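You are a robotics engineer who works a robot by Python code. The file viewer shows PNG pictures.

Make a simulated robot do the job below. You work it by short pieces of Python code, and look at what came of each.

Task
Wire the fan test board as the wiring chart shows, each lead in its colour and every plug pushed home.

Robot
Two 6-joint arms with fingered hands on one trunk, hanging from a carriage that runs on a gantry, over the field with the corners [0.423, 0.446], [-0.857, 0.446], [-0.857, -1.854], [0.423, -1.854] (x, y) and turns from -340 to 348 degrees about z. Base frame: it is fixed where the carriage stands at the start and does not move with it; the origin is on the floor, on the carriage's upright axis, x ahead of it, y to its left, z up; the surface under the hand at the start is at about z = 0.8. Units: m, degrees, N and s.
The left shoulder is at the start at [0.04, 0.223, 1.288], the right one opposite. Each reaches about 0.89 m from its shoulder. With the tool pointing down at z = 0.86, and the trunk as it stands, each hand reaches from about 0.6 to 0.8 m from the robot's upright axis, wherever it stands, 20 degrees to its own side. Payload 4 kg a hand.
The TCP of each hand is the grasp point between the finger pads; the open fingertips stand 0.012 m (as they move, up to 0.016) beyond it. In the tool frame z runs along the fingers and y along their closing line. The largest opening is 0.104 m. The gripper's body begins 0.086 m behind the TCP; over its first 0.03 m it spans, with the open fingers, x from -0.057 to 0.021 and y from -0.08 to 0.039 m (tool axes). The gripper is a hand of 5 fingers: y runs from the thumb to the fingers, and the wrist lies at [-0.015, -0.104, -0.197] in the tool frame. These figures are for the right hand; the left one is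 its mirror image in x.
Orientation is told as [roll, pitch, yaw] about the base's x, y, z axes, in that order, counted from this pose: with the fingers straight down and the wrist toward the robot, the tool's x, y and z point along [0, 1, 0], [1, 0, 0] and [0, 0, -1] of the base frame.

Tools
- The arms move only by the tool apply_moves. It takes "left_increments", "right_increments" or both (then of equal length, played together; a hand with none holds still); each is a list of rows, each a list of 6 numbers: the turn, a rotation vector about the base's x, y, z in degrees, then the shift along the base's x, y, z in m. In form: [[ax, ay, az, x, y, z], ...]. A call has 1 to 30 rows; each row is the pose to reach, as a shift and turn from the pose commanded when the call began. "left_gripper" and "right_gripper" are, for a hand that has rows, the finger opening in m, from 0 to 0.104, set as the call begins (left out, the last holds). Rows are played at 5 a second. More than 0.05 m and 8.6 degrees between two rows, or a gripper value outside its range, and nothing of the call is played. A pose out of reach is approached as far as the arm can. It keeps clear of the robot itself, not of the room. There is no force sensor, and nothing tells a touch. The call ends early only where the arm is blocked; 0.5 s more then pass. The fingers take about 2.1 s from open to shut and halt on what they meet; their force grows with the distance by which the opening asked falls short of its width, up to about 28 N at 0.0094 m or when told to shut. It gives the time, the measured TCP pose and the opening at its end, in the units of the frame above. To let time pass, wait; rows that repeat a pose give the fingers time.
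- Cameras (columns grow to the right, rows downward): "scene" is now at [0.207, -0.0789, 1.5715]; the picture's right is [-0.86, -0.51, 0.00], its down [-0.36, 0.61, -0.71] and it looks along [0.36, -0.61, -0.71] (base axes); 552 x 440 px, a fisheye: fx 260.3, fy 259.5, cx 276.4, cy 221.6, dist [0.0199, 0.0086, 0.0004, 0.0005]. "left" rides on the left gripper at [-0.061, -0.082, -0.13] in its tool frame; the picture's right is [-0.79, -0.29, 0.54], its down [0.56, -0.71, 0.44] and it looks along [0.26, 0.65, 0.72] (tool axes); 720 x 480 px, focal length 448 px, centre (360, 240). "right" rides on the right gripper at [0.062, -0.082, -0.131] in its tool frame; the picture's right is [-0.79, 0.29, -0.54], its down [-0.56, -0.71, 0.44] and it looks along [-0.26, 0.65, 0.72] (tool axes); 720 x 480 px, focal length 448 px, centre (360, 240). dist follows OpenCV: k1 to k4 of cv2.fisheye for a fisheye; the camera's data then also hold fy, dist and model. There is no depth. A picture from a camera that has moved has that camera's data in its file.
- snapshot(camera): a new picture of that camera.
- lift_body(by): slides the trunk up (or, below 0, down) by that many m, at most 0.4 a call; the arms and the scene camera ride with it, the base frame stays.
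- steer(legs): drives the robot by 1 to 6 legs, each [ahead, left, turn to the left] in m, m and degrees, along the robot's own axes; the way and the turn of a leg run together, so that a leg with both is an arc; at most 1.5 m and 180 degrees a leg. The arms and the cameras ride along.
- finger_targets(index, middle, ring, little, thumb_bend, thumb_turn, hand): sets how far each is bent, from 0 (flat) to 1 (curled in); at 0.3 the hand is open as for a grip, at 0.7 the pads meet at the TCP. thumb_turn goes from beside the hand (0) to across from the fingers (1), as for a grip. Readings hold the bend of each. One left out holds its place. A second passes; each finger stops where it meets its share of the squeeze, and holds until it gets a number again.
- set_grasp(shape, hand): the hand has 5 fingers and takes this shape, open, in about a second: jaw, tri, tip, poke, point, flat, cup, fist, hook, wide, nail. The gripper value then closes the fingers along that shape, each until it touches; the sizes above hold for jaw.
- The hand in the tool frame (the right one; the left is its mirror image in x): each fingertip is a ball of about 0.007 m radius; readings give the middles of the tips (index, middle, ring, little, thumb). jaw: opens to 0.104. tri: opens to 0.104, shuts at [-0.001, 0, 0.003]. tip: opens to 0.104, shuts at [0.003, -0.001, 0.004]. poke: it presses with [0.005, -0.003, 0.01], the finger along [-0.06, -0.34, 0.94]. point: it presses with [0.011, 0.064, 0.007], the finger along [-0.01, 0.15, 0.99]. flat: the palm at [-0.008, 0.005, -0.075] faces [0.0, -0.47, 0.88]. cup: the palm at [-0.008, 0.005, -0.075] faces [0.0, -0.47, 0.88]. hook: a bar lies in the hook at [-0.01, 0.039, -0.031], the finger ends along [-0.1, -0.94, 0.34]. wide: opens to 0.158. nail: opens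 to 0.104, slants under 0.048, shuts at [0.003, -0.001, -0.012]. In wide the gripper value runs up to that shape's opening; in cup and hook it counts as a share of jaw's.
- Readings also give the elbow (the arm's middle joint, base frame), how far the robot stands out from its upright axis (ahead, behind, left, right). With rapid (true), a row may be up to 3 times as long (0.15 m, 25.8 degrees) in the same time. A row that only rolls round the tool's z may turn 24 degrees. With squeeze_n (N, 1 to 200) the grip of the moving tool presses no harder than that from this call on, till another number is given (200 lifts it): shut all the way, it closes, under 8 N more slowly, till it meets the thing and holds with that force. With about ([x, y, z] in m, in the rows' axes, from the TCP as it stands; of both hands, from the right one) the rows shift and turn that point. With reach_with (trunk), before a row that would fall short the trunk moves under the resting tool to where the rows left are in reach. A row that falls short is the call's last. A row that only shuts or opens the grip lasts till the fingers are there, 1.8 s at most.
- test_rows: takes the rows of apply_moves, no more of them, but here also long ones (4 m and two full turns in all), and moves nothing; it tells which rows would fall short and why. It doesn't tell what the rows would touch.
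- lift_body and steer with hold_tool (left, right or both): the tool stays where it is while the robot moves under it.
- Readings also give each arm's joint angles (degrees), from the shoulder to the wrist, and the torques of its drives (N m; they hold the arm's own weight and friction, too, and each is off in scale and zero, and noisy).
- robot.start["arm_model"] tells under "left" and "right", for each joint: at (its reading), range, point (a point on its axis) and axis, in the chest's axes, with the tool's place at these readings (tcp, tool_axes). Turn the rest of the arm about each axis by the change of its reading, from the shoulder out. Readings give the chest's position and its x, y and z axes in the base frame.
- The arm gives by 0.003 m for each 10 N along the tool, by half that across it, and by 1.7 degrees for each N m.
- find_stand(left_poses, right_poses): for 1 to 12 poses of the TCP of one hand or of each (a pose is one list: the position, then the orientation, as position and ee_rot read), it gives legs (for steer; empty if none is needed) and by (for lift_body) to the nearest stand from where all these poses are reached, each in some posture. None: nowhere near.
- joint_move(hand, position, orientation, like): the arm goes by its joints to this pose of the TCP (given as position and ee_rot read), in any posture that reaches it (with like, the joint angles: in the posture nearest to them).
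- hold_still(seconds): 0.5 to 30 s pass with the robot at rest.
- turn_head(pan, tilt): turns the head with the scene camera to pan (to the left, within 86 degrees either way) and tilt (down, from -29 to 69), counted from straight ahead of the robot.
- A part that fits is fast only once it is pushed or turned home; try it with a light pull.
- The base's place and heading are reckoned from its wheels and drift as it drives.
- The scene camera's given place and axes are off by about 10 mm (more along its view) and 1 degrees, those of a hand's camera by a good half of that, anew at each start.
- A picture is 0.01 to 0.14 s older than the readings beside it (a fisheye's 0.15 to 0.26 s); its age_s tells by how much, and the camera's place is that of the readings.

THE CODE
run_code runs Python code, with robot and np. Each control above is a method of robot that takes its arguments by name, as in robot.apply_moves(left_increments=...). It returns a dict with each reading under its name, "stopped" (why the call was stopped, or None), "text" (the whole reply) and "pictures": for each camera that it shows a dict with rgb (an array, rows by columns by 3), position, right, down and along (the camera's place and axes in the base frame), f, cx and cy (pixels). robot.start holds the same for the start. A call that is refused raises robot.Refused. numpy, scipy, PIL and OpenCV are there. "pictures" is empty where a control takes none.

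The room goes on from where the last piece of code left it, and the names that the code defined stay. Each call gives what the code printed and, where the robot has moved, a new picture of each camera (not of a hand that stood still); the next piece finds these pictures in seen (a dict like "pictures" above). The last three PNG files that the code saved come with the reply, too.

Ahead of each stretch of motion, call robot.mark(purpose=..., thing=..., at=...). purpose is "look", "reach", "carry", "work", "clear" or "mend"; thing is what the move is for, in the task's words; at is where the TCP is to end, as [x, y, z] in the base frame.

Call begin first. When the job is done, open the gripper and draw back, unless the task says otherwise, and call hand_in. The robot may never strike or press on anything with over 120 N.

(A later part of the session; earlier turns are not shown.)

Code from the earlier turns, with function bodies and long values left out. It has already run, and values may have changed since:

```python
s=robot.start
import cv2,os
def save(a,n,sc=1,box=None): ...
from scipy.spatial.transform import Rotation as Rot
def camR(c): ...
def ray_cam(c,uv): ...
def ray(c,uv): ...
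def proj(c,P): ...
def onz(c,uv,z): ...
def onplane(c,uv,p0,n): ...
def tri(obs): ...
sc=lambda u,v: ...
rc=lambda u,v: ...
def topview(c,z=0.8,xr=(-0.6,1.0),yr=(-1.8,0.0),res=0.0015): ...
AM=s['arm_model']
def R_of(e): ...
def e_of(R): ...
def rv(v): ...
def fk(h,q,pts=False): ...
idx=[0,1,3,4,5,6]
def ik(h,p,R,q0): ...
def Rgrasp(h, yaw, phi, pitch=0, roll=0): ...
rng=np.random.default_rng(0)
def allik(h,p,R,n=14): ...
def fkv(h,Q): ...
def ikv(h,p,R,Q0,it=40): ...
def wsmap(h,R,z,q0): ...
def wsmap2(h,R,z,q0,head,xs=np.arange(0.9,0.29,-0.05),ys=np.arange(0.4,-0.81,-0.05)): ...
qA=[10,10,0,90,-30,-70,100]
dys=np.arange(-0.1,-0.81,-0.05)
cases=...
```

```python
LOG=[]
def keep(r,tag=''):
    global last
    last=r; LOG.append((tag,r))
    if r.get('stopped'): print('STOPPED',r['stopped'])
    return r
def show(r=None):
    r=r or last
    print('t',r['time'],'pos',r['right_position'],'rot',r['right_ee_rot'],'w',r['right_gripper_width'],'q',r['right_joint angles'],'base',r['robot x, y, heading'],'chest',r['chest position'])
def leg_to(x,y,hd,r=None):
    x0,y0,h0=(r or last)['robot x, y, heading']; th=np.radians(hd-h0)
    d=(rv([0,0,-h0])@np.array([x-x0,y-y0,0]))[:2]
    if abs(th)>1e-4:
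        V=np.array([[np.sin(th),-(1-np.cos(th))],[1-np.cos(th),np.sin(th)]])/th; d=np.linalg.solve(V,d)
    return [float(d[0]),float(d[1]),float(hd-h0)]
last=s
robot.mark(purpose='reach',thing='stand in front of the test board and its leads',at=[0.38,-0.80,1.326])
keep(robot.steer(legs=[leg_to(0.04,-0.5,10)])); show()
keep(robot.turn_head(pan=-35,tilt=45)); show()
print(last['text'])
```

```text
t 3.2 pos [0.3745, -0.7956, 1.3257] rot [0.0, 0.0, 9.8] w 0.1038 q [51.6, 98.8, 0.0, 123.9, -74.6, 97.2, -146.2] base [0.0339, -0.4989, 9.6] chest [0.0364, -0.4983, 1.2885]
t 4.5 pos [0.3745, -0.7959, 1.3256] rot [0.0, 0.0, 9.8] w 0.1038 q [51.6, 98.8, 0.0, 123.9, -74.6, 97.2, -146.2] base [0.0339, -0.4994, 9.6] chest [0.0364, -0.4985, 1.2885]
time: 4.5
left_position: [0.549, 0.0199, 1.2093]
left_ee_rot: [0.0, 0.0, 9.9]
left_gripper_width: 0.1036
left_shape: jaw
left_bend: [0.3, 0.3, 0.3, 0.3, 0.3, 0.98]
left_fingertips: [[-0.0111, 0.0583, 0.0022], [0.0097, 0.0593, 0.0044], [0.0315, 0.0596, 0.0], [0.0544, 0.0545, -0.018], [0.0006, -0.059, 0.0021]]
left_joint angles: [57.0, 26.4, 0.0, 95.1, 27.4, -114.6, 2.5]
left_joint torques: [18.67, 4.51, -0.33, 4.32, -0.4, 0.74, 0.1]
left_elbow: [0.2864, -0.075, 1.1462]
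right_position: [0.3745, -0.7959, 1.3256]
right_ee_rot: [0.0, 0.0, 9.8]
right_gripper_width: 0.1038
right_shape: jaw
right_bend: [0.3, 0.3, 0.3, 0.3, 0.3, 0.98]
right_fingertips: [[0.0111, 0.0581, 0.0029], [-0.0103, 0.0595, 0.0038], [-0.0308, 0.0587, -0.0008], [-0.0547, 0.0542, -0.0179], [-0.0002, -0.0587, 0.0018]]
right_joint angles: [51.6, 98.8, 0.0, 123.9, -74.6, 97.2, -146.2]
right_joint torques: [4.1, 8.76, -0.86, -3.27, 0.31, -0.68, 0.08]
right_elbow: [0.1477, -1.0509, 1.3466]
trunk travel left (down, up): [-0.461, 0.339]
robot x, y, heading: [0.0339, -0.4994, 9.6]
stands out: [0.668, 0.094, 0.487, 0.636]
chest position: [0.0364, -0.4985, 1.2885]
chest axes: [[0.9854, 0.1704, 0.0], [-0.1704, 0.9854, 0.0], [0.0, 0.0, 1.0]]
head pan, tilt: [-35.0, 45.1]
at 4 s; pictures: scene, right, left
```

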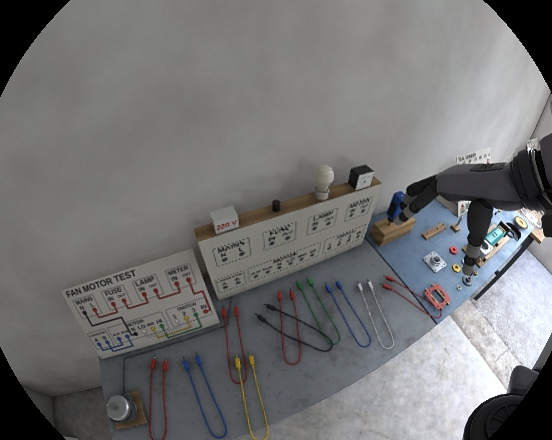

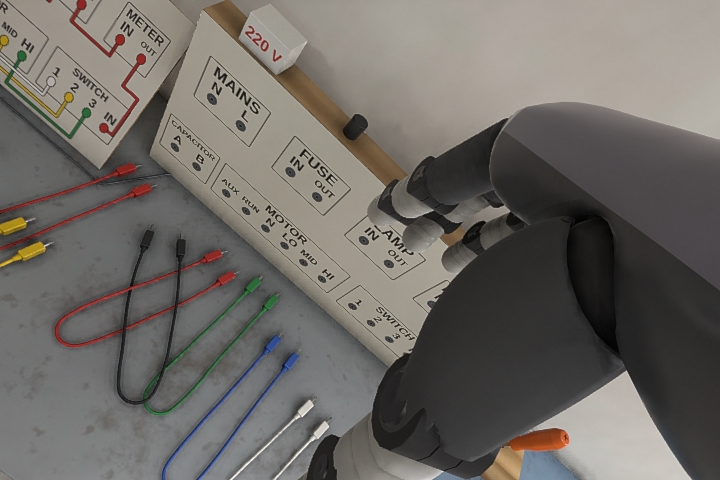

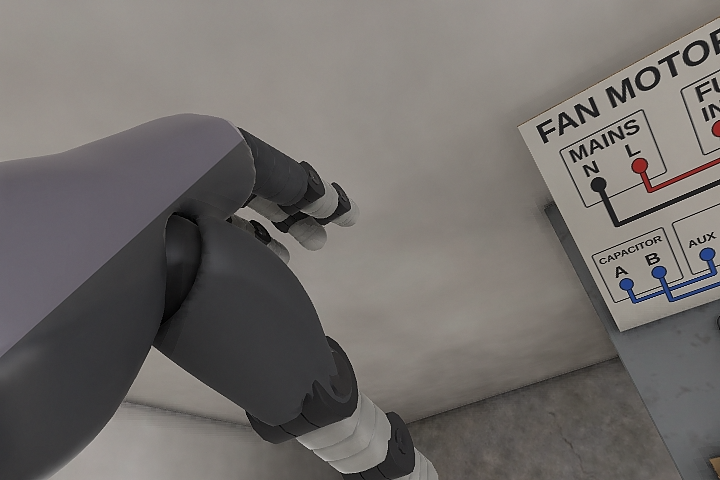

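```python
S1=seen['scene'];R1=seen['right'];L1=seen['left']; r1=last
save(R1['rgb'],'a.png',4,(140,40,460,380))
save(R1['rgb'],'b.png',4,(0,140,350,480))
save(S1['rgb'],'c.png',5,(180,150,460,400))
print({k:v for k,v in R1.items() if k!='rgb'})
print(os.listdir('pics'))
```

```text
{'position': array([ 0.2824, -0.7505,  1.4582]), 'right': array([ 0.4184, -0.7279,  0.5432]), 'down': array([-0.5997, -0.6706, -0.4367]), 'along': array([ 0.6821, -0.1431, -0.7171]), 'f': 447.9, 'cx': 360.0, 'cy': 240.0, 'age_s': 0.034}
['001_scene.png', '001_right.png', '004_right.png', '004_right.json', '000_scene.png', '000_left.json', '001_right.json', '000_left.png', '000_scene.json', '004_left.json', '004_left.png', '000_right.png', '001_left.png', '001_left.json', '004_scene.json', '004_scene.png', '001_scene.json', '000_right.json']
at 4 s; pictures: a.png, b.png, c.png
```

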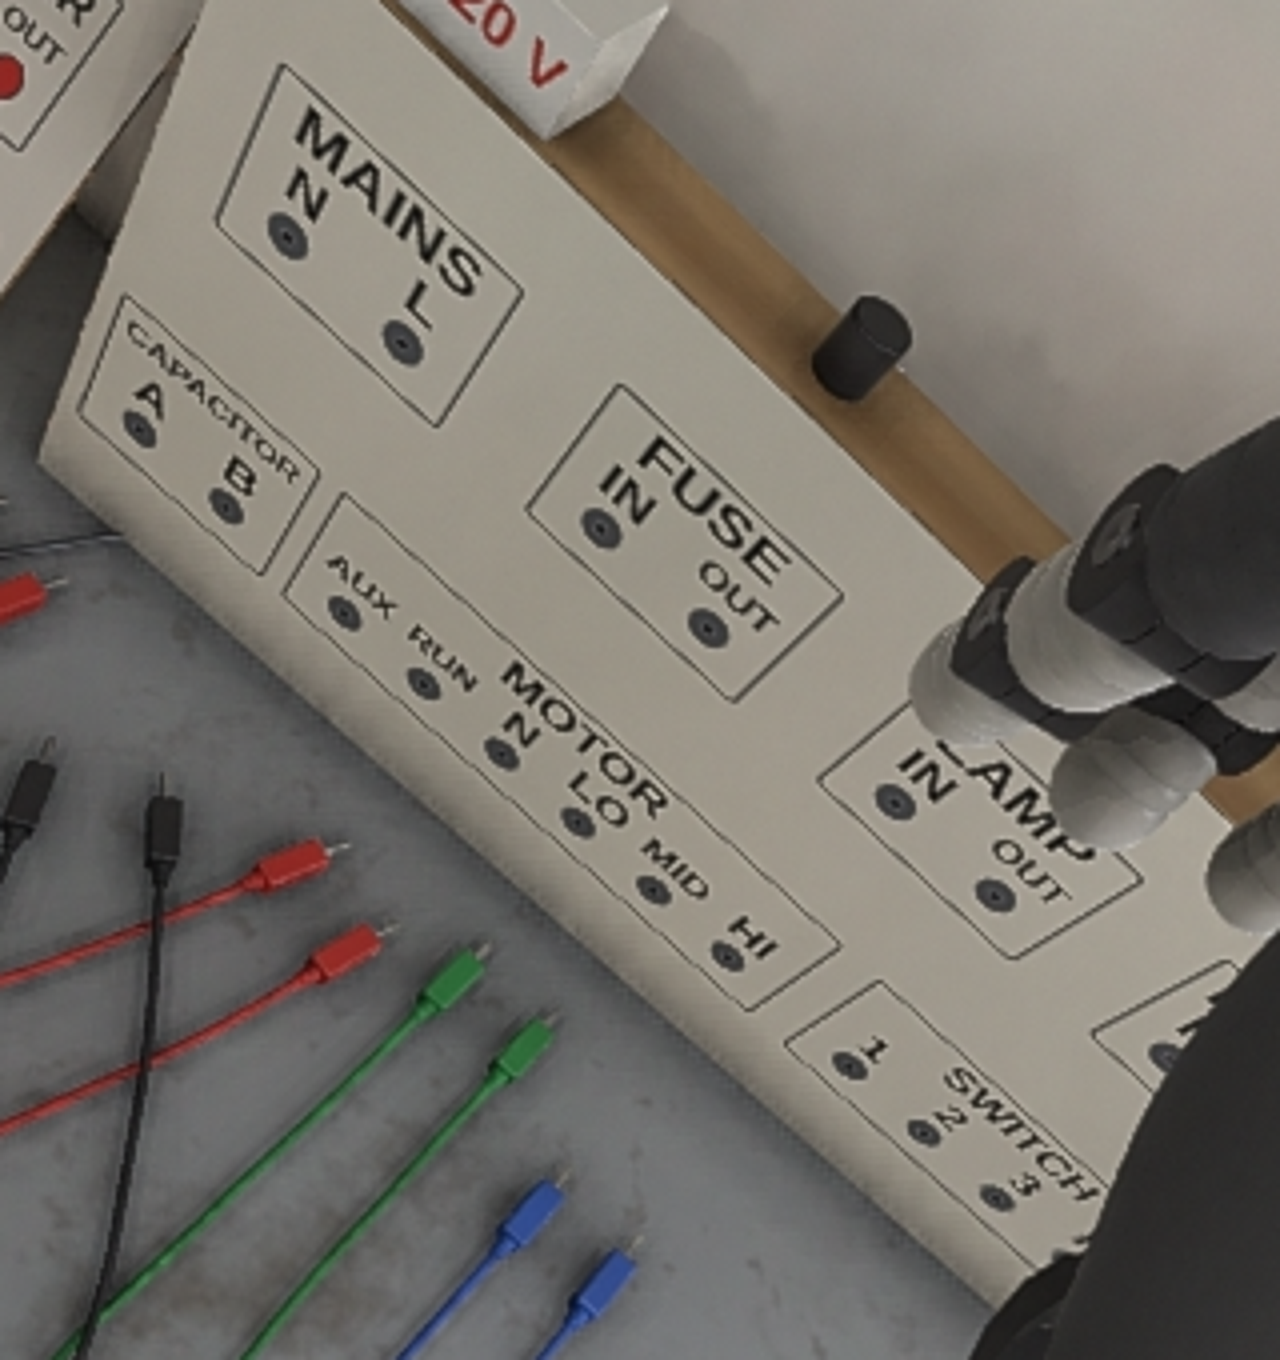

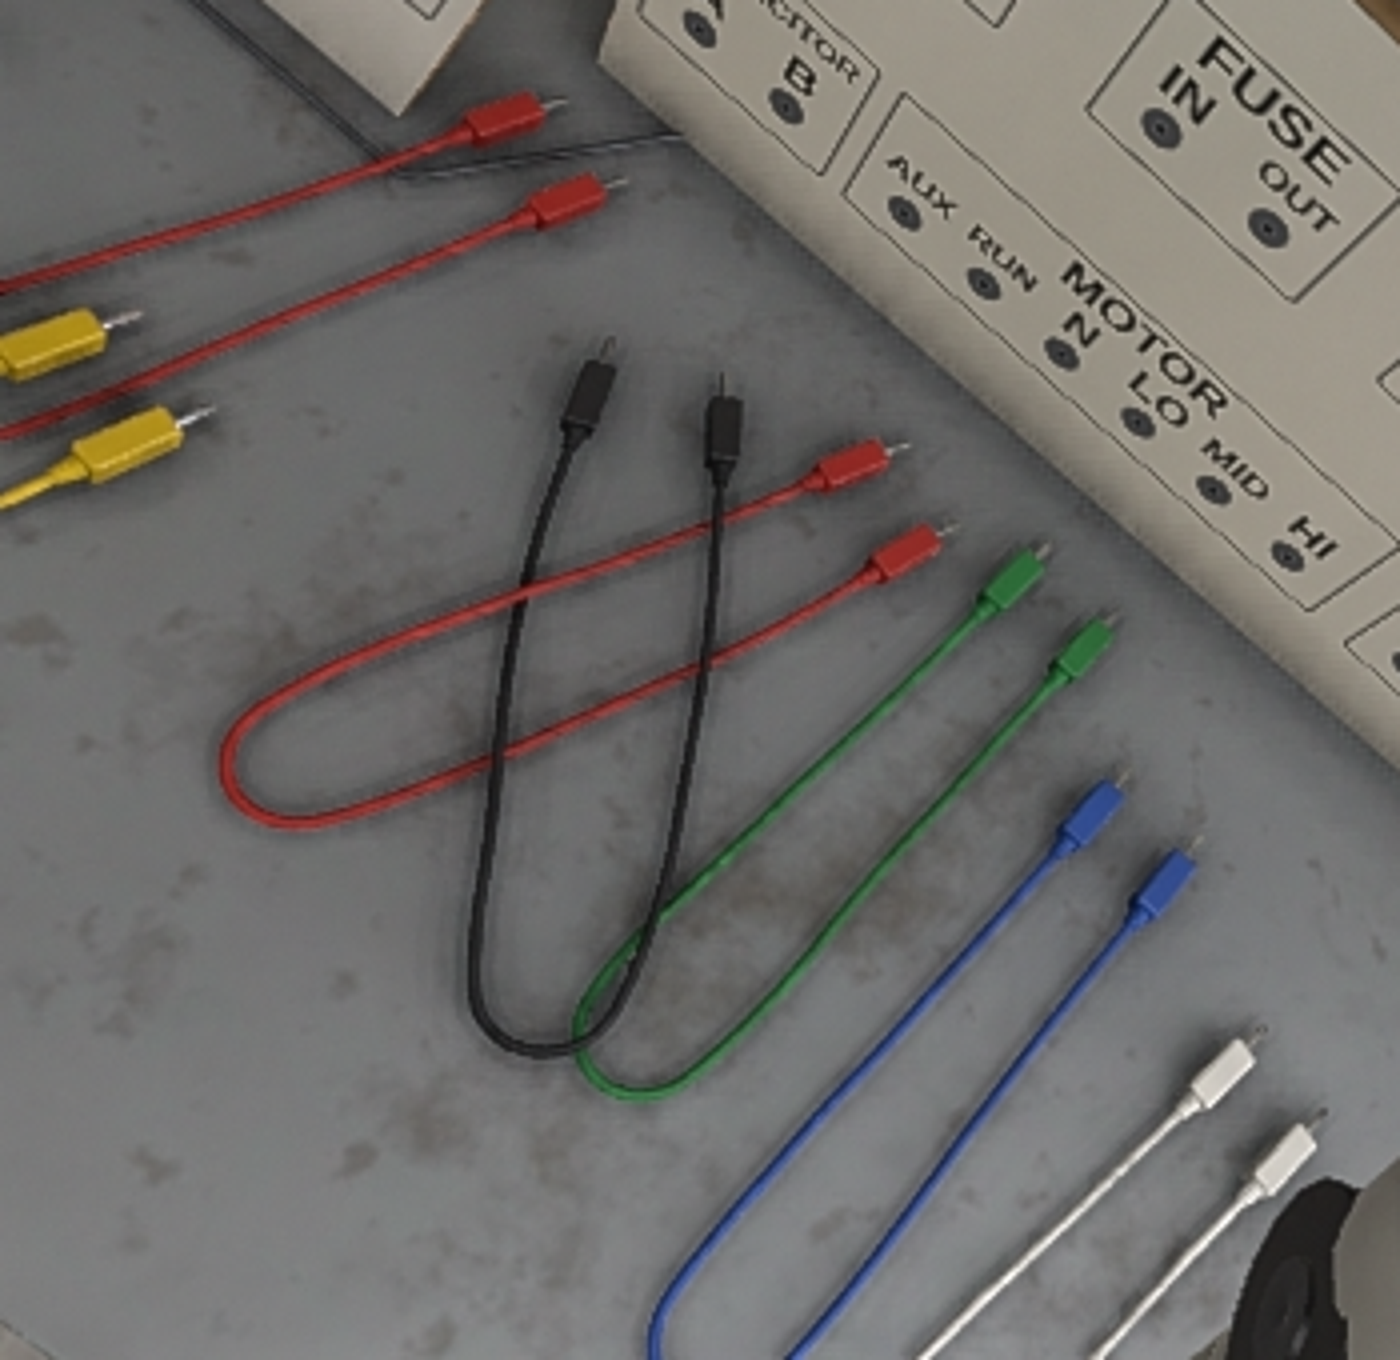

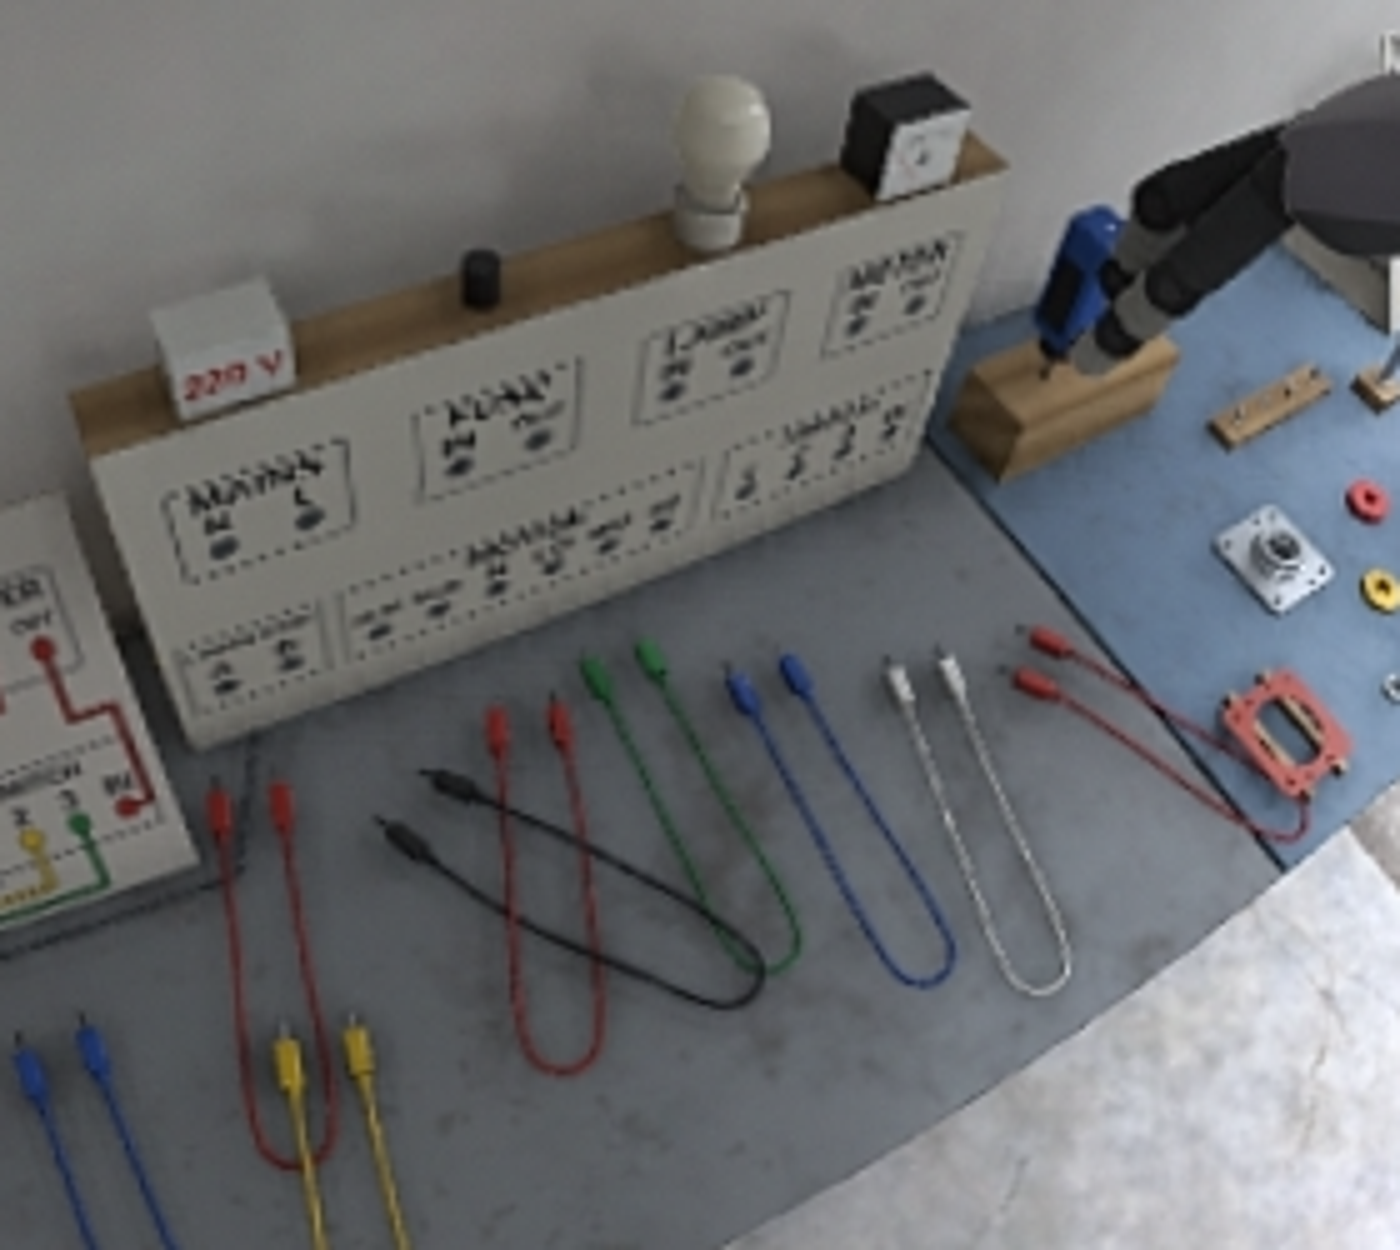

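```python
ra=lambda u,v:(140+u/4-.375,40+v/4-.375)
rb=lambda u,v:(0+u/4-.375,140+v/4-.375)
sb=lambda u,v:(180+u/5-.4,150+v/5-.4)
names=['A','B','AUX','RUN','MN','LO','MID','HI','S1','S2','S3','SIN','N','L','FIN','FOUT','LIN','LOUT','MIN','MOUT']
pr=dict(zip(names,[(140,429),(226,507),(344,613),(423,684),(501,753),(578,822),(653,889),(727,956),(849,1066),(923,1133),(996,1197),None,(287,236),(402,343),(601,527),(708,627),(895,802),(995,895),None,None]))
ps=dict(zip(names,[(226,686),(291,662),(379,631),(438,609),(497,587),(554,565),(608,545),(661,524),(747,491),(797,470),(843,451),(888,433),(224,548),(309,520),(459,467),(539,438),(673,391),(742,367),(855,326),(915,304)]))
SK={}
for n in names:
    if pr[n]:
        P,e=tri([(R1,ra(*pr[n])),(S1,sb(*ps[n]))]); SK[n]=P; print(n,P,e)
for n,a,b in [('red2a',(505,120),(218,810)),('red2b',(568,202),(281,805)),('blkA',(590,397),(402,838)),('blkB',(724,428),(455,785)),('red3a',(853,465),(497,728)),('red3b',(908,552),(558,720)),('gA',(1013,580),(597,675)),('gB',(1083,648),(651,660)),('bA',(1090,812),(740,692)),('bB',(1165,880),(794,674)),('wA',(1224,1072),(899,684)),('wB',(1285,1157),(950,675)),('yA',(55,343),(289,1063)),('yB',(128,443),(359,1050))]:
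    print(n,*tri([(R1,rb(*a)),(S1,sb(*b))]))
print('corners',tri([(R1,ra(40,460)),(S1,sb(195,750))]), tri([(R1,(204,9)),(S1,sb(92,461))]))
```

```text
A [ 0.7254 -0.5412  0.8606] [array([-1. ,  0.4]), array([ 0. , -0.5])]
B [ 0.7241 -0.5854  0.8625] [array([-0.7,  0.3]), array([ 0. , -0.3])]
AUX [ 0.7232 -0.646   0.8627] [array([-0.8,  0.4]), array([ 0. , -0.4])]
RUN [ 0.7225 -0.6874  0.8633] [array([-0.8,  0.4]), array([ 0. , -0.4])]
MN [ 0.7197 -0.7287  0.8672] [array([-0.8,  0.4]), array([ 0. , -0.4])]
LO [ 0.7182 -0.7699  0.8692] [array([-0.7,  0.4]), array([ 0. , -0.4])]
MID [ 0.7175 -0.8104  0.8695] [array([-0.8,  0.5]), array([ 0. , -0.5])]
HI [ 0.7164 -0.8512  0.8707] [array([-0.7,  0.4]), array([ 0. , -0.4])]
S1 [ 0.7122 -0.9183  0.8752] [array([-0.8,  0.5]), array([-0. , -0.4])]
S2 [ 0.7107 -0.96    0.8773] [array([-0.6,  0.4]), array([-0. , -0.3])]
S3 [ 0.7112 -1.0018  0.8767] [array([-0.7,  0.5]), array([-0. , -0.4])]
N [ 0.7244 -0.5624  0.9981] [array([-1. ,  0.4]), array([ 0. , -0.5])]
L [ 0.7245 -0.613   0.9972] [array([-1.2,  0.5]), array([ 0. , -0.6])]
FIN [ 0.7214 -0.7042  1.0007] [array([-0.9,  0.4]), array([ 0. , -0.5])]
FOUT [ 0.7195 -0.7547  1.0029] [array([-0.6,  0.3]), array([ 0. , -0.3])]
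LIN [ 0.7174 -0.8447  1.0042] [array([-0.6,  0.3]), array([ 0. , -0.3])]
LOUT [ 0.7154 -0.8937  1.0059] [array([-0.6,  0.3]), array([ 0. , -0.3])]
red2a [ 0.6753 -0.508   0.7993] [array([-0.7,  0.3]), array([ 0. , -0.3])]
red2b [ 0.6644 -0.5478  0.7991] [array([-1.6,  0.8]), array([-0. , -0.8])]
blkA [ 0.612  -0.6106  0.7933] [array([-0.7,  0.4]), array([-0. , -0.4])]
blkB [ 0.6269 -0.6546  0.8109] [array([-1.8,  1.1]), array([-0.1, -0.9])]
red3a [ 0.6553 -0.6982  0.8053] [array([-1.1,  0.7]), array([-0. , -0.6])]
red3b [ 0.6435 -0.7377  0.8036] [array([-0.8,  0.5]), array([-0. , -0.4])]
gA [ 0.6609 -0.776   0.8094] [array([-1. ,  0.6]), array([-0. , -0.5])]
gB [ 0.6557 -0.815   0.8111] [array([-1.7,  1.1]), array([-0.1, -0.9])]
bA [ 0.6074 -0.8587  0.805 ] [array([-1.1,  0.8]), array([-0.1, -0.6])]
bB [ 0.6002 -0.8968  0.8132] [array([-1.8,  1.4]), array([-0.2, -1. ])]
wA [ 0.5576 -0.9583  0.8122] [array([-1.2,  1.1]), array([-0.2, -0.7])]
wB [ 0.5462 -0.9959  0.8127] [array([-1.6,  1.5]), array([-0.2, -0.9])]
yA [ 0.5017 -0.4901  0.7974] [array([-2.3,  1.2]), array([-0.2, -0.9])]
yB [ 0.4917 -0.5309  0.8   ] [array([-1.6,  0.9]), array([-0.1, -0.7])]
corners (array([ 0.7245, -0.5082,  0.7997]), [array([-1.2,  0.5]), array([ 0. , -0.6])]) (array([ 0.7264, -0.5091,  1.0977]), [array([-1.9,  0.8]), array([ 0.1, -1. ])])
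at 4 s; pictures: none, as the robot has not moved
```

```python
def chest(r=None):
    r=r or last
    ax=np.array(r['chest axes']).T
    return np.array(r['chest position']),ax
def pose(r=None,h='right'):
    r=r or last
    return np.array(r[h+'_position']),R_of(r[h+'_ee_rot'])
def ikw(p,R,dz=0,q0=qA,r=None):
    c,A=chest(r); c=c+[0,0,dz]
    Q,e,m=ikv('right',(A.T@(np.array(p)-c))[None],(A.T@R)[None],np.array(q0,float)[None],60)
    return np.round(Q[0]),round(float(e[0]),4),round(float(m[0]))
for dz in (0,0.05,0.08):
    print('dz',dz)
    for p,R in (([0.644,-0.738,0.81],Rgrasp('right',-16,40)),([0.655,-0.70,0.81],Rgrasp('right',-16,40)),([0.705,-1.043,0.862],Rgrasp('right',0,40)),([0.705,-1.034,0.997],Rgrasp('right',0,40)),([0.62,-0.85,0.997],Rgrasp('right',0,40)),([0.55,-0.8,1.05],Rgrasp('right',0,40)),([0.55,-0.78,0.98],Rgrasp('right',0,40))):
        print(p,*ikw(p,R,dz))
c,A=chest()
q1=ikw([0.53,-0.78,0.98],Rgrasp('right',0,40),0.06)[0]; q0=np.array(last['right_joint angles'])
for t in np.linspace(0,1,9):
    p,R,P=fk('right',q0+(q1-q0)*t,True); print(round(t,2),A@p+c+[0,0,0.06],A@P[5]+c+[0,0,0.06])
```

```text
dz 0
[0.644, -0.738, 0.81] [ 17.  -9.   0.  65. -61. -77. 144.] 0.0 14
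[0.655, -0.7, 0.81] [ 21. -12.   0.  59. -65. -77. 147.] 0.0 11
[0.705, -1.043, 0.862] [ 18.  30.   0.  63. -17. -53. 119.] 0.0 53
[0.705, -1.034, 0.997] [ 20.  38.   0.  84.  -6. -74. 110.] 0.0 41
[0.62, -0.85, 0.997] [ 12.  11.   0. 110. -33. -91. 104.] 0.0 24
[0.55, -0.8, 1.05] [ 11.  -3.   0. 126. -46. -99.  90.] 0.0 16
[0.55, -0.78, 0.98] [  3.  -8.   0. 119. -50. -86.  98.] 0.0 15
dz 0.05
[0.644, -0.738, 0.81] [ 18.  -8.   0.  54. -63. -72. 153.] 0.0 15
[0.655, -0.7, 0.81] [ 22. -11.   0.  47. -66. -72. 157.] 0.0 12
[0.705, -1.043, 0.862] [ 20.  27.   0.  51. -24. -43. 124.] 0.0 48
[0.705, -1.034, 0.997] [ 18.  35.   0.  78. -10. -67. 113.] 0.0 48
[0.62, -0.85, 0.997] [  8.  10.   0. 105. -34. -84. 110.] 0.0 31
[0.55, -0.8, 1.05] [  4.  -3.   0. 122. -45. -91.  97.] 0.0 20
[0.55, -0.78, 0.98] [ -2.  -7.   0. 114. -50. -80. 106.] 0.0 16
dz 0.08
[0.644, -0.738, 0.81] [ 20.  -7.   0.  45. -64. -68. 159.] 0.0 13
[0.655, -0.7, 0.81] [ 25. -10.   0.  37. -67. -69. 164.] 0.0 8
[0.705, -1.043, 0.862] [ 23.  26.   0.  41. -30. -37. 130.] 0.0 39
[0.705, -1.034, 0.997] [ 17.  33.   0.  74. -12. -63. 115.] 0.0 52
[0.62, -0.85, 0.997] [  6.  10.   0. 102. -35. -79. 113.] 0.0 33
[0.55, -0.8, 1.05] [  1.  -3.   0. 119. -45. -87. 101.] 0.0 20
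[0.55, -0.78, 0.98] [ -4.  -6.   0. 110. -50. -76. 111.] 0.0 17
0.0 [ 0.3738 -0.7958  1.3871] [ 0.2733 -0.8286  1.5842]
0.12 [ 0.4223 -0.6798  1.4094] [ 0.3274 -0.8297  1.5455]
0.25 [ 0.4539 -0.6174  1.4717] [ 0.3742 -0.8251  1.4952]
0.38 [ 0.5017 -0.6309  1.5249] [ 0.4106 -0.8145  1.4354]
0.5 [ 0.5686 -0.6953  1.5155] [ 0.434  -0.7978  1.3692]
0.62 [ 0.6273 -0.7644  1.4268] [ 0.443  -0.7751  1.3005]
0.75 [ 0.6475 -0.8052  1.2837] [ 0.4374 -0.7468  1.2337]
0.88 [ 0.6147 -0.81    1.1248] [ 0.4187 -0.7135  1.1731]
1.0 [ 0.5266 -0.7829  0.9814] [ 0.3896 -0.6762  1.1224]
at 4 s; pictures: none, as the robot has not moved
```

```python
robot.mark(purpose='reach',thing='red lead plug',at=[0.53,-0.77,0.98])
keep(robot.set_grasp(shape='tip',hand='right')); print(last['right_fingertips'],last['right_bend'])
Rg=Rgrasp('right',0,40)
keep(robot.joint_move(hand='right',position=[0.53,-0.77,0.98],orientation=e_of(Rg).tolist(),like=[3,-8,0,119,-50,-86,98])); show()
print(last['stands out'],last['right_elbow'])
```

```text
[[0.0109, 0.0566, 0.0024], [-0.0098, -0.0028, -0.0433], [-0.0255, -0.008, -0.0507], [-0.0423, -0.0102, -0.0554], [-0.0002, -0.0587, 0.0018]] [0.32, 0.9, 0.92, 0.92, 0.3, 0.98]
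Traceback (most recent call last):
  File "code11", line 5, in <module>
    keep(robot.joint_move(hand='right',position=[0.53,-0.77,0.98],orientation=e_of(Rg).tolist(),like=[3,-8,0,119,-50,-86,98])); show()
         ~~~~~~~~~~~~~~~~^^^^^^^^^^^^^^^^^^^^^^^^^^^^^^^^^^^^^^^^^^^^^^^^^^^^^^^^^^^^^^^^^^^^^^^^^^^^^^^^^^^^^^^^^^^^^^^^^^^^
Refused: it found no way there; nothing moved
at 5 s; pictures: scene, right
```

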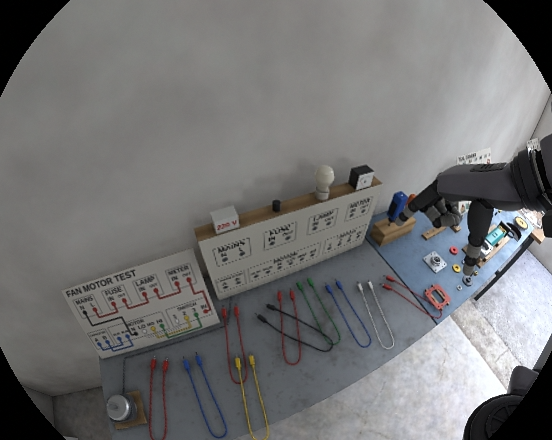

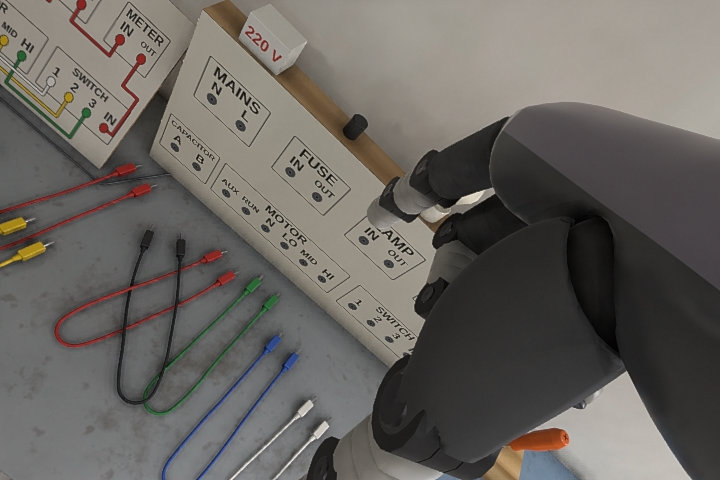

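```python
c,A=chest(); q0=np.array(last['right_joint angles']); q1=ikw([0.53,-0.77,0.98],Rg)[0]
ts=np.linspace(0,1,15)
def seg(qa,qb):
    p,R,P,_=fkv('right',qa+(qb-qa)*ts[:,None]); p=p@A.T+c
    d=p[-1]-p[0]; u=np.clip((p-p[0])@d/(d@d),0,1); dev=np.linalg.norm(p-p[0]-u[:,None]*d,axis=1).max()
    return p,dev,np.linalg.norm(np.diff(p,axis=0),axis=1).sum(),min(p[0,2],p[-1,2])-p[:,2].min()
best=[]
rg=np.array(AM['right']['range'])
for i in range(6000):
    t=rng.uniform(.3,.7); qm=q0+(q1-q0)*t+rng.normal(0,1,7)*[12,15,0,10,25,25,25]
    qm=np.clip(qm,rg[:,0]+10,rg[:,1]-10); qm[2]=0
    if abs(qm[5])<20: continue
    pa,da,la,sa=seg(q0,qm); pb,db,lb,sb_=seg(qm,q1)
    if max(da,db)<0.15 and max(sa,sb_)<0.03 and max(pa[:,0].max(),pb[:,0].max())<0.62:
        best.append((la+lb+0.002*(np.abs(qm-q0).max()+np.abs(qm-q1).max()),qm,da,db))
best.sort(key=lambda b:b[0])
for b in best[:4]: print(b)
qm=best[0][1]; print(seg(q0,qm)[0][::2],seg(qm,q1)[0][::2])
```

```text
(np.float64(1.2465522060403629), array([ -9.5334,  40.668 ,   0.    , 125.9048, -68.1495,  27.3879, -35.4371]), np.float64(0.07659631299336475), np.float64(0.1382057641443132))
(np.float64(1.2720303066771264), array([  2.1918,  45.3279,   0.    , 122.1415, -70.4408,  20.4897, -22.606 ]), np.float64(0.0906740359410303), np.float64(0.1259986226439333))
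(np.float64(1.2817475146053185), array([ -8.201 ,  33.5309,   0.    , 128.856 , -50.4561,  31.6456,  -2.3343]), np.float64(0.09156646665033799), np.float64(0.12302431247900292))
(np.float64(1.2854372794231153), array([   6.0725,   45.9455,    0.    ,  120.2813, -102.7917,   22.5933,  -10.9484]), np.float64(0.05624358332970547), np.float64(0.1352870951482101))
[[ 0.3738 -0.7959  1.3271]
 [ 0.4027 -0.7302  1.2997]
 [ 0.419  -0.67    1.2812]
 [ 0.4308 -0.6222  1.2722]
 [ 0.4451 -0.5914  1.268 ]
 [ 0.4652 -0.5797  1.2603]
 [ 0.4892 -0.586   1.2409]
 [ 0.5108 -0.6072  1.204 ]] [[ 0.5108 -0.6072  1.204 ]
 [ 0.5561 -0.6586  1.2216]
 [ 0.5845 -0.7147  1.2135]
 [ 0.5969 -0.7624  1.1831]
 [ 0.5959 -0.7937  1.1374]
 [ 0.5837 -0.8053  1.084 ]
 [ 0.562  -0.7973  1.0296]
 [ 0.5309 -0.7712  0.98  ]]
at 5 s; pictures: none, as the robot has not moved
```

```python
pm,Rm=fk('right',qm); pm=A@pm+c; Rm=A@Rm
from scipy.linalg import polar
Rm=polar(Rm)[0]
robot.mark(purpose='reach',thing='red lead plug',at=[0.53,-0.77,0.98])
keep(robot.joint_move(hand='right',position=pm.tolist(),orientation=e_of(Rm).tolist(),like=qm.tolist())); show()
keep(robot.joint_move(hand='right',position=[0.53,-0.77,0.98],orientation=e_of(Rg).tolist(),like=q1.tolist())); show()
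print(last['stands out'],last['right_elbow'])
```

```text
Traceback (most recent call last):
  File "code13", line 6, in <module>
    keep(robot.joint_move(hand='right',position=pm.tolist(),orientation=e_of(Rm).tolist(),like=qm.tolist())); show()
         ~~~~~~~~~~~~~~~~^^^^^^^^^^^^^^^^^^^^^^^^^^^^^^^^^^^^^^^^^^^^^^^^^^^^^^^^^^^^^^^^^^^^^^^^^^^^^^^^^^
Refused: it found no way there; nothing moved
at 5 s; pictures: scene
```

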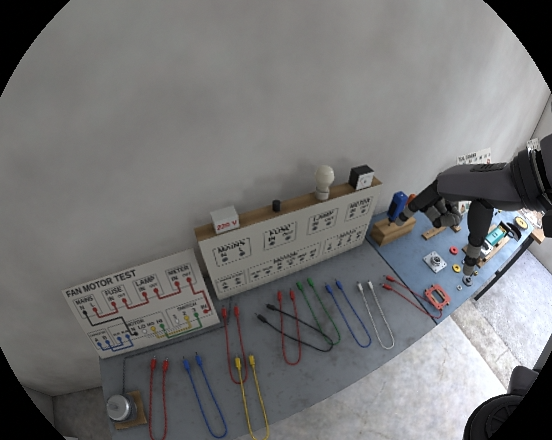

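```python
def row_to(p,R,p0=None,R0_=None):
    if p0 is None: p0,R0_=pose()
    return np.r_[Rot.from_matrix(R@R0_.T).as_rotvec(degrees=True),np.array(p)-p0].tolist()
print(robot.test_rows(right_increments=[row_to([0.53,-0.77,0.98],Rg)]))
print(robot.test_rows(right_increments=[row_to(pm,Rm)]))
print(robot.test_rows(right_increments=[row_to([0.55,-0.9,1.0],Rg)]))
print(robot.find_stand(right_poses=[[0.53,-0.77,0.98]+e_of(Rg).tolist(),[0.644,-0.738,0.81]+e_of(Rgrasp('right',-16,40)).tolist(),[0.705,-1.043,0.862]+e_of(Rg).tolist()]))
print(e_of(Rg),e_of(Rm))
```

```text
{'stopped': None, 'text': "right hand would fall short: row 1 (row 1: the arm can't take that pose from this posture; short by 0.369 m and 102.0 degrees; another posture of the arm reaches the last pose; with reach_with the robot looks for a place from which the rows are in reach)\nright fingertips at the last pose, as now bent (base frame): [[0.54, -0.827, 0.986], [0.494, -0.767, 1.007], [0.477, -0.762, 1.003], [0.461, -0.76, 0.997], [0.531, -0.711, 0.979]]", 'right hand would fall short': "row 1 (row 1: the arm can't take that pose from this posture; short by 0.369 m and 102.0 degrees; another posture of the arm reaches the last pose; with reach_with the robot looks for a place from which the rows are in reach)", 'right fingertips at the last pose, as now bent (base frame)': [[0.54, -0.827, 0.986], [0.494, -0.767, 1.007], [0.477, -0.762, 1.003], [0.461, -0.76, 0.997], [0.531, -0.711, 0.979]], 'pictures': {}}
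{'stopped': None, 'text': 'right hand would fall short: row 1 (row 1: joint 3 at its end (1 is at the shoulder); short by 0.204 m and 137.0 degrees; another posture of the arm reaches the last pose; with reach_with the robot looks for a place from which the rows are in reach)\nright fingertips at the last pose, as now bent (base frame): [[0.522, -0.566, 1.166], [0.476, -0.626, 1.185], [0.458, -0.628, 1.191], [0.443, -0.625, 1.196], [0.51, -0.652, 1.243]]', 'right hand would fall short': 'row 1 (row 1: joint 3 at its end (1 is at the shoulder); short by 0.204 m and 137.0 degrees; another posture of the arm reaches the last pose; with reach_with the robot looks for a place from which the rows are in reach)', 'right fingertips at the last pose, as now bent (base frame)': [[0.522, -0.566, 1.166], [0.476, -0.626, 1.185], [0.458, -0.628, 1.191], [0.443, -0.625, 1.196], [0.51, -0.652, 1.243]], 'pictures': {}}
{'stopped': None, 'text': "right hand would fall short: row 1 (row 1: the arm can't take that pose from this posture; short by 0.376 m and 103.0 degrees; another posture of the arm reaches the last pose; with reach_with the robot looks for a place from which the rows are in reach)\nright fingertips at the last pose, as now bent (base frame): [[0.56, -0.957, 1.006], [0.514, -0.897, 1.027], [0.497, -0.892, 1.023], [0.481, -0.89, 1.017], [0.551, -0.841, 0.999]]", 'right hand would fall short': "row 1 (row 1: the arm can't take that pose from this posture; short by 0.376 m and 103.0 degrees; another posture of the arm reaches the last pose; with reach_with the robot looks for a place from which the rows are in reach)", 'right fingertips at the last pose, as now bent (base frame)': [[0.56, -0.957, 1.006], [0.514, -0.897, 1.027], [0.497, -0.892, 1.023], [0.481, -0.89, 1.017], [0.551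, -0.841, 0.999]], 'pictures': {}}
{'stopped': None, 'text': 'legs: []\nby: -0.2', 'legs': [], 'by': -0.2, 'pictures': {}}
[ 40.   0. -90.] [-142.6007   38.8651   88.3957]
at 5 s; pictures: scene
```

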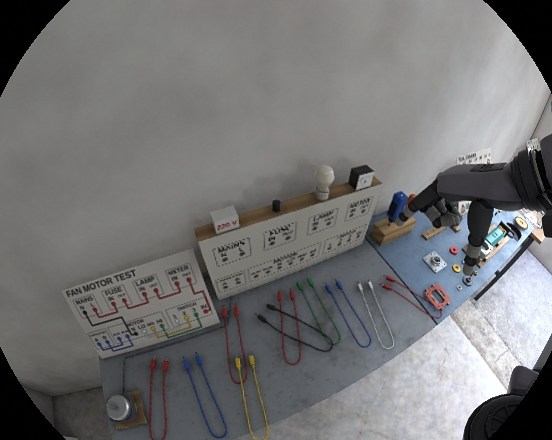

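```python
def qpose(q):
    c,A=chest(); p,R=fk('right',q); return A@p+c,polar(A@R)[0]
def qrows(qs): return [row_to(*qpose(q)) for q in qs]
def tr(rows):
    r=robot.test_rows(right_increments=rows); print(r['text'].split('\nright fingertips')[0]); return r
tr(qrows([q0+(qm-q0)*t for t in np.linspace(0,1,21)[1:]]))
tr(qrows([q0+(q1-q0)*t for t in np.linspace(0,1,31)[1:]]))
for p,R in (([0.644,-0.738,0.81],Rgrasp('right',-16,40)),([0.705,-1.043,0.862],Rg),([0.53,-0.77,0.98],Rg),([0.6,-0.85,0.9],Rg),([0.705,-1.034,0.997],Rg),([0.7,-0.8,0.86],Rg),([0.7,-0.9,0.86],Rg)):
    print(p,robot.find_stand(right_poses=[p+e_of(R).tolist()])['text'].replace('\n',' '),ikw(p,R))
```

```text
right hand would fall short: row 20 (row 20: joint 5 at its end (1 is at the shoulder); short by 0.011 m and 239.0 degrees; another posture of the arm reaches the last pose; with reach_with the robot looks for a place from which the rows are in reach)
right hand would fall short: row 15, 30 (row 15: joint 5 at its end (1 is at the shoulder); short by 0.021 m and 251.0 degrees; another posture of the arm reaches the last pose; with reach_with the robot looks for a place from which the rows are in reach)
[0.644, -0.738, 0.81] legs: [] by: -0.1 (array([ 17.,  -9.,   0.,  65., -61., -77., 144.]), 0.0, 14)
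[0.705, -1.043, 0.862] legs: [[0.075, 0.0, 0.0]] by: 0.0 (array([ 18.,  30.,   0.,  63., -17., -53., 119.]), 0.0, 53)
[0.53, -0.77, 0.98] legs: [] by: 0.0 (array([  0., -12.,   0., 122., -53., -84.,  97.]), 0.0, 11)
[0.6, -0.85, 0.9] legs: [] by: 0.0 (array([  2.,   9.,   0., 103., -36., -78., 115.]), 0.0, 32)
[0.705, -1.034, 0.997] legs: [] by: 0.0 (array([ 20.,  37.,   0.,  84.,  -6., -74., 110.]), 0.0, 41)
[0.7, -0.8, 0.86] legs: [] by: 0.0 (array([ 18.,   2.,   0.,  74., -45., -68., 122.]), 0.0, 25)
[0.7, -0.9, 0.86] legs: [] by: 0.0 (array([ 16.,  15.,   0.,  75., -32., -64., 120.]), 0.0, 38)
at 5 s; pictures: scene
```

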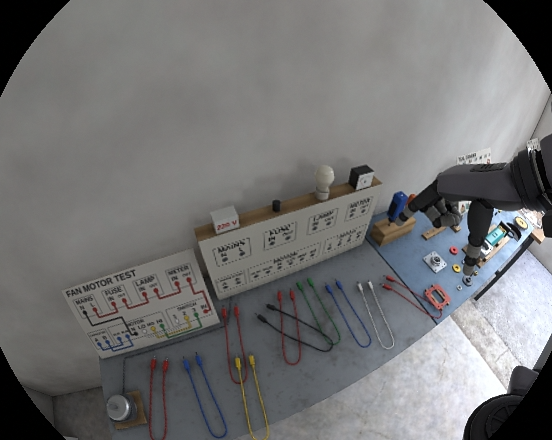

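```python
def unwrap(rows):
    out=[];prev=np.zeros(3)
    for r in rows:
        v=np.array(r[:3]); n=np.linalg.norm(v)
        if n>1e-6:
            v2=v/n*(n-360)
            if np.linalg.norm(v2-prev)<np.linalg.norm(v-prev): v=v2
        prev=v; out.append(v.tolist()+list(r[3:]))
    return out
rows=unwrap(qrows([q0+(q1-q0)*t for t in np.linspace(0,1,31)[1:]])); print(np.round(np.array(rows),2)[::3])
tr(rows)
rows=unwrap(qrows([q0+(qm-q0)*t for t in np.linspace(0,1,16)[1:]]+[qm+(q1-qm)*t for t in np.linspace(0,1,16)[1:]]));print(np.round(np.array(rows),2)[::3]);tr(rows)
for sol in allik('right',A.T@(np.array([0.53,-0.77,0.98])-c),A.T@Rg,20): print(np.round(sol[0]),sol[1])
```

```text
[[ 11.    -0.54  -1.25   0.02   0.03   0.  ]
 [ 45.66   5.5   -6.14   0.05   0.13   0.03]
 [ 80.34  22.42 -12.67   0.06   0.18   0.09]
 [111.9   49.64 -19.93   0.09   0.18   0.14]
 [137.18  86.96 -25.56   0.13   0.14   0.17]
 [151.57 134.75 -24.31   0.18   0.08   0.15]
 [145.81 192.3   -4.49   0.22   0.02   0.08]
 [ 99.76 245.5   56.58   0.25  -0.01  -0.03]
 [  1.01 232.53 161.86   0.24  -0.02  -0.15]
 [-74.23 132.32 225.33   0.2   -0.    -0.27]]
right hand would fall short: row 30 (row 30: the arm would meet the robot's body; short by 0.008 m and 2.0 degrees; another posture of the arm reaches the last pose; with reach_with the robot looks for a place from which the rows are in reach)
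[[  9.09   2.44  -1.24   0.01   0.03  -0.01]
 [ 37.08  15.43  -8.6    0.04   0.12  -0.04]
 [ 64.38  35.51 -21.74   0.06   0.18  -0.05]
 [ 89.13  60.94 -40.34   0.08   0.21  -0.06]
 [110.36  90.23 -63.34   0.12   0.21  -0.09]
 [132.72 123.48 -81.78   0.16   0.17  -0.11]
 [154.13 173.61 -68.77   0.21   0.09  -0.11]
 [138.   241.16   1.45   0.22   0.02  -0.15]
 [ 34.28 247.58 151.44   0.21  -0.01  -0.22]
 [-66.43 135.2  230.69   0.19  -0.    -0.3 ]]
right hand would fall short: row 30 (row 30: the arm would meet the robot's body; short by 0.009 m and 4.0 degrees; another posture of the arm reaches the last pose; with reach_with the robot looks for a place from which the rows are in reach)
[  0. -12.   0. 122. -53. -84.  97.] 10.722907126751261
[ -0.  20.   0. 137. 153. 109. -77.] 6.258620401487505
at 5 s; pictures: scene
```

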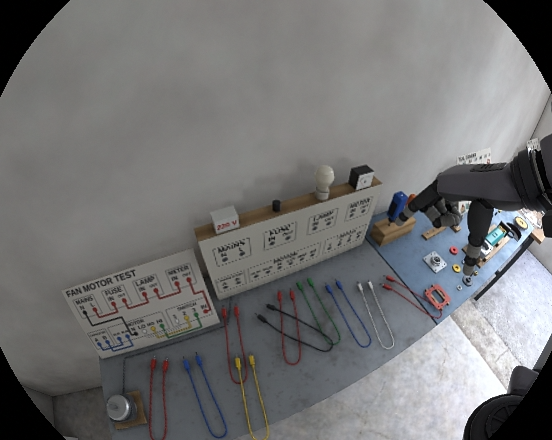

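```python
pT=np.array([0.55,-0.85,0.99]); q1=ikw(pT,Rg)[0]; print(q1)
qs=[q0+(qm-q0)*t for t in np.linspace(0,1,16)[1:]]+[qm+(q1-qm)*t for t in np.linspace(0,1,16)[1:]]
tr(unwrap(qrows(qs)))
# smooth version of the same joint path
def bez(t): return (1-t)**2*q0+2*t*(1-t)*(qm+0.5*(qm-(q0+q1)/2))+t*t*q1
PP=[qpose(bez(t)) for t in np.linspace(0,1,301)]
print(np.array([p for p,R in PP])[::30])
tr(unwrap([row_to(*x) for x in PP[10::10]]))
robot.mark(purpose='reach',thing='red lead plug',at=pT.tolist())
try:
    keep(robot.joint_move(hand='right',position=pT.tolist(),orientation=e_of(Rg).tolist(),like=q1.tolist())); show()
except robot.Refused as e: print('refused',e)
```

```text
[  0.  11.   0. 123. -33. -94. 105.]
every row is in reach
[[ 0.3738 -0.7959  1.3271]
 [ 0.409  -0.7082  1.2716]
 [ 0.4243 -0.6318  1.2486]
 [ 0.4464 -0.5868  1.2573]
 [ 0.4871 -0.5865  1.2759]
 [ 0.5385 -0.6296  1.2778]
 [ 0.5817 -0.6994  1.2481]
 [ 0.6028 -0.7713  1.1896]
 [ 0.6002 -0.8251  1.1165]
 [ 0.5802 -0.8514  1.0443]
 [ 0.5479 -0.8491  0.9851]]
every row is in reach
t 10.2 pos [0.5494, -0.8502, 0.9899] rot [40.0, 0.0, -90.1] w 0.104 q [-56.6, 132.9, 0.0, 135.4, 28.0, -80.8, -140.3] base [0.0339, -0.4994, 9.6] chest [0.0364, -0.4987, 1.2885]
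at 10 s; pictures: scene, right
```

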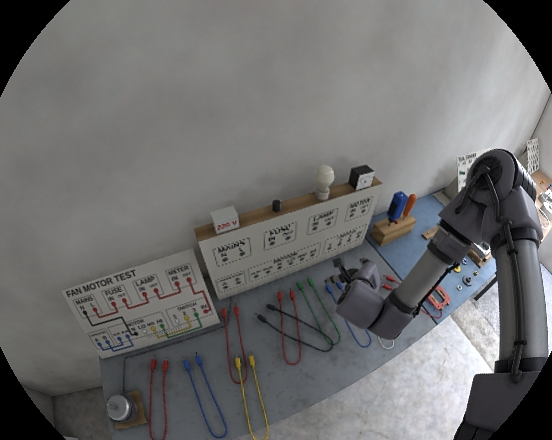

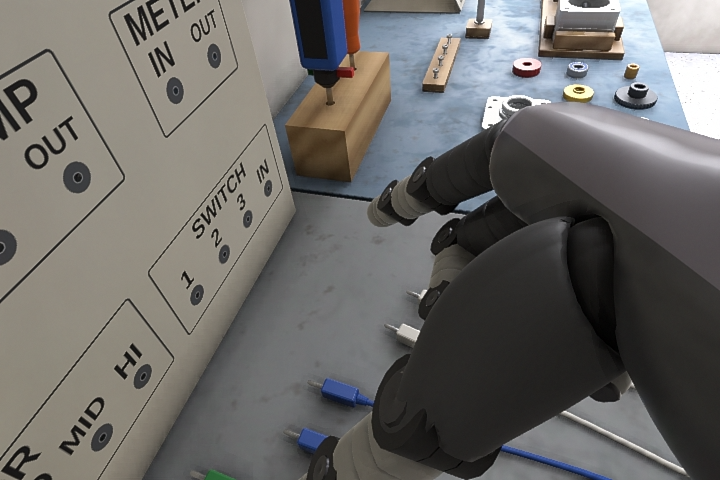

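```python
R2=seen['right'];S2=seen['scene'];r2=last
qB=last['right_joint angles']
print(last['right_elbow'],last['stands out'])
for head in (10,):
  for z in (-0.58,-0.48,-0.3):
    print(head,z); wsmap2('right',Rgrasp('right',0,40),z,qB,head,ys=np.arange(0.2,-0.71,-0.05))
```

```text
[0.3659, -0.9241, 1.3888] [0.668, 0.094, 0.487, 0.556]
10 -0.58
      20  15  10   5   0  -5 -10 -15 -20 -25 -30 -35 -40 -45 -50 -55 -60 -65 -70
0.90   .   .   .   .   .   .   .   .   .   .   .   .   .   .   .   .   .   .   .
0.85   .   .   .   .   .   .   .   .   .   .   .   .   .   .   .   .   .   .   .
0.80   .   .   .   .   .   .   .   .   .   .   .   .   .   .   .   .   .   .   .
0.75   .   .   .   .   .   .   .   .   .   .   .   .   .   .   .   .   .   .   .
0.70   .   .   .   .   .   .   .   .   .   .   .   .   .   .   .   .   .   .   .
0.65   .   .   .   .   .   .   .   .   .   .   .   .   .   .   .   .   .   .   .
0.60   .   .   .   .   .   .   .   .   .   .   .   .   .   .   .   .   .   .   .
0.55   .   .   .   .   .   .   .   .   .   .   .   .   .   .   .   .   .   .   .
0.50   .   .   .   .   .   .   .   .   .   .   .   .   .   .   .   .   .   .   .
0.45   .   .   .   .   .   .   .   .   .   .   .   .   .   .   .   .   .   .   .
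0.40   .   .   .   .   .   .   .   .   .   .   .   .   .   .   .   .   .   .   .
0.35   .   .   .   .   .   .   .   .   .   .   .   .   .   .   .   .   .   0  19
0.30   .   .   .   .   .   .   .   .   .   .   .   .   .   .   .   .   2  13  26
10 -0.48
      20  15  10   5   0  -5 -10 -15 -20 -25 -30 -35 -40 -45 -50 -55 -60 -65 -70
0.90   .   .   .   .   .   .   .   .   .   .   .   .   .   .   .   .   .   .   .
0.85   .   .   .   .   .   .   .   .   .   .   .   .   .   .   .   .   .   .   .
0.80   .   .   .   .   .   .   .   .   .   .   .   .   .   .   .   .   .   .   .
0.75   .   .   .   .   .   .   .   .   .   .   .   .   .   .   .   .   .   .   .
0.70   .   .   .   .   .   .   .   .   .   .   .   .   .   .   .   .   .   .   .
0.65   .   .   .   .   .   .   .   .   .   .   .   .   .   .   .   .   .   .   .
0.60   .   .   .   .   .   .   .   .   .   .   .   .   .   .   .   .   .   .   .
0.55   .   .   .   .   .   .   .   .   .   .   .   .   .   .   .   .   .   .   .
0.50   .   .   .   .   .   .   .   .   .   .   .   .   .   .   .   .   .   .   .
0.45   .   .   .   .   .   .   .   .   .   .   .   .   .   .   .   .   .   .   .
0.40   .   .   .   .   .   .   .   .   .   .   .   .   .   .   .   .   .   .   .
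0.35   .   .   .   .   .   .   .   .   .   .   .   .   .   .   .   .   4   0   2
0.30   .   .   .   .   .   .   .   .   .   .   .   .   .   .   .   .   .   .   .
10 -0.3
      20  15  10   5   0  -5 -10 -15 -20 -25 -30 -35 -40 -45 -50 -55 -60 -65 -70
0.90   .   .   .   .   .   .   .   .   .   .   .   .   .   .   .   .   .   .   .
0.85   .   .   .   .   .   .   .   .   .   .   .   .   .   .   .   .   .   .   .
0.80   .   .   .   .   .   .   .   .   .   .   .   .   .   .   .   .   .   .   .
0.75   .   .   .   .   .   .   .   .   .   .   .   .   .   .   .   .   .   .   .
0.70   .   .   .   .   .   .   .   .   .   .   .   .   .   2   2   1   .   .   .
0.65   .   .   .   .   .   .   .   .   .   .   .   .   5   7   8   5   1   0   .
0.60   .   .   .   .   .   .   .   .   .   .   .   1   9  11   5   .   .   .   .
0.55   .   .   .   .   .   .   .   .   .   .   .   8  11   7   .   .   .   .   .
0.50   .   .   .   .   .   .   .   .   .   .   .   6   9   .   .   .   .   .   .
0.45   .   .   .   .   .   .   .   .   .   .   .   .   3   .   .   .   .   .   .
0.40   .   .   .   .   .   .   .   .   .   .   .   .   .   .   .   .   .   .   .
0.35   .   .   .   .   .   .   .   .   .   .   .   .   .   .   .   .   .   .   .
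0.30   .   .   .   .   .   .   .   .   .   .   .   .   .   .   .   .   .   .   .
at 10 s; pictures: none, as the robot has not moved
```

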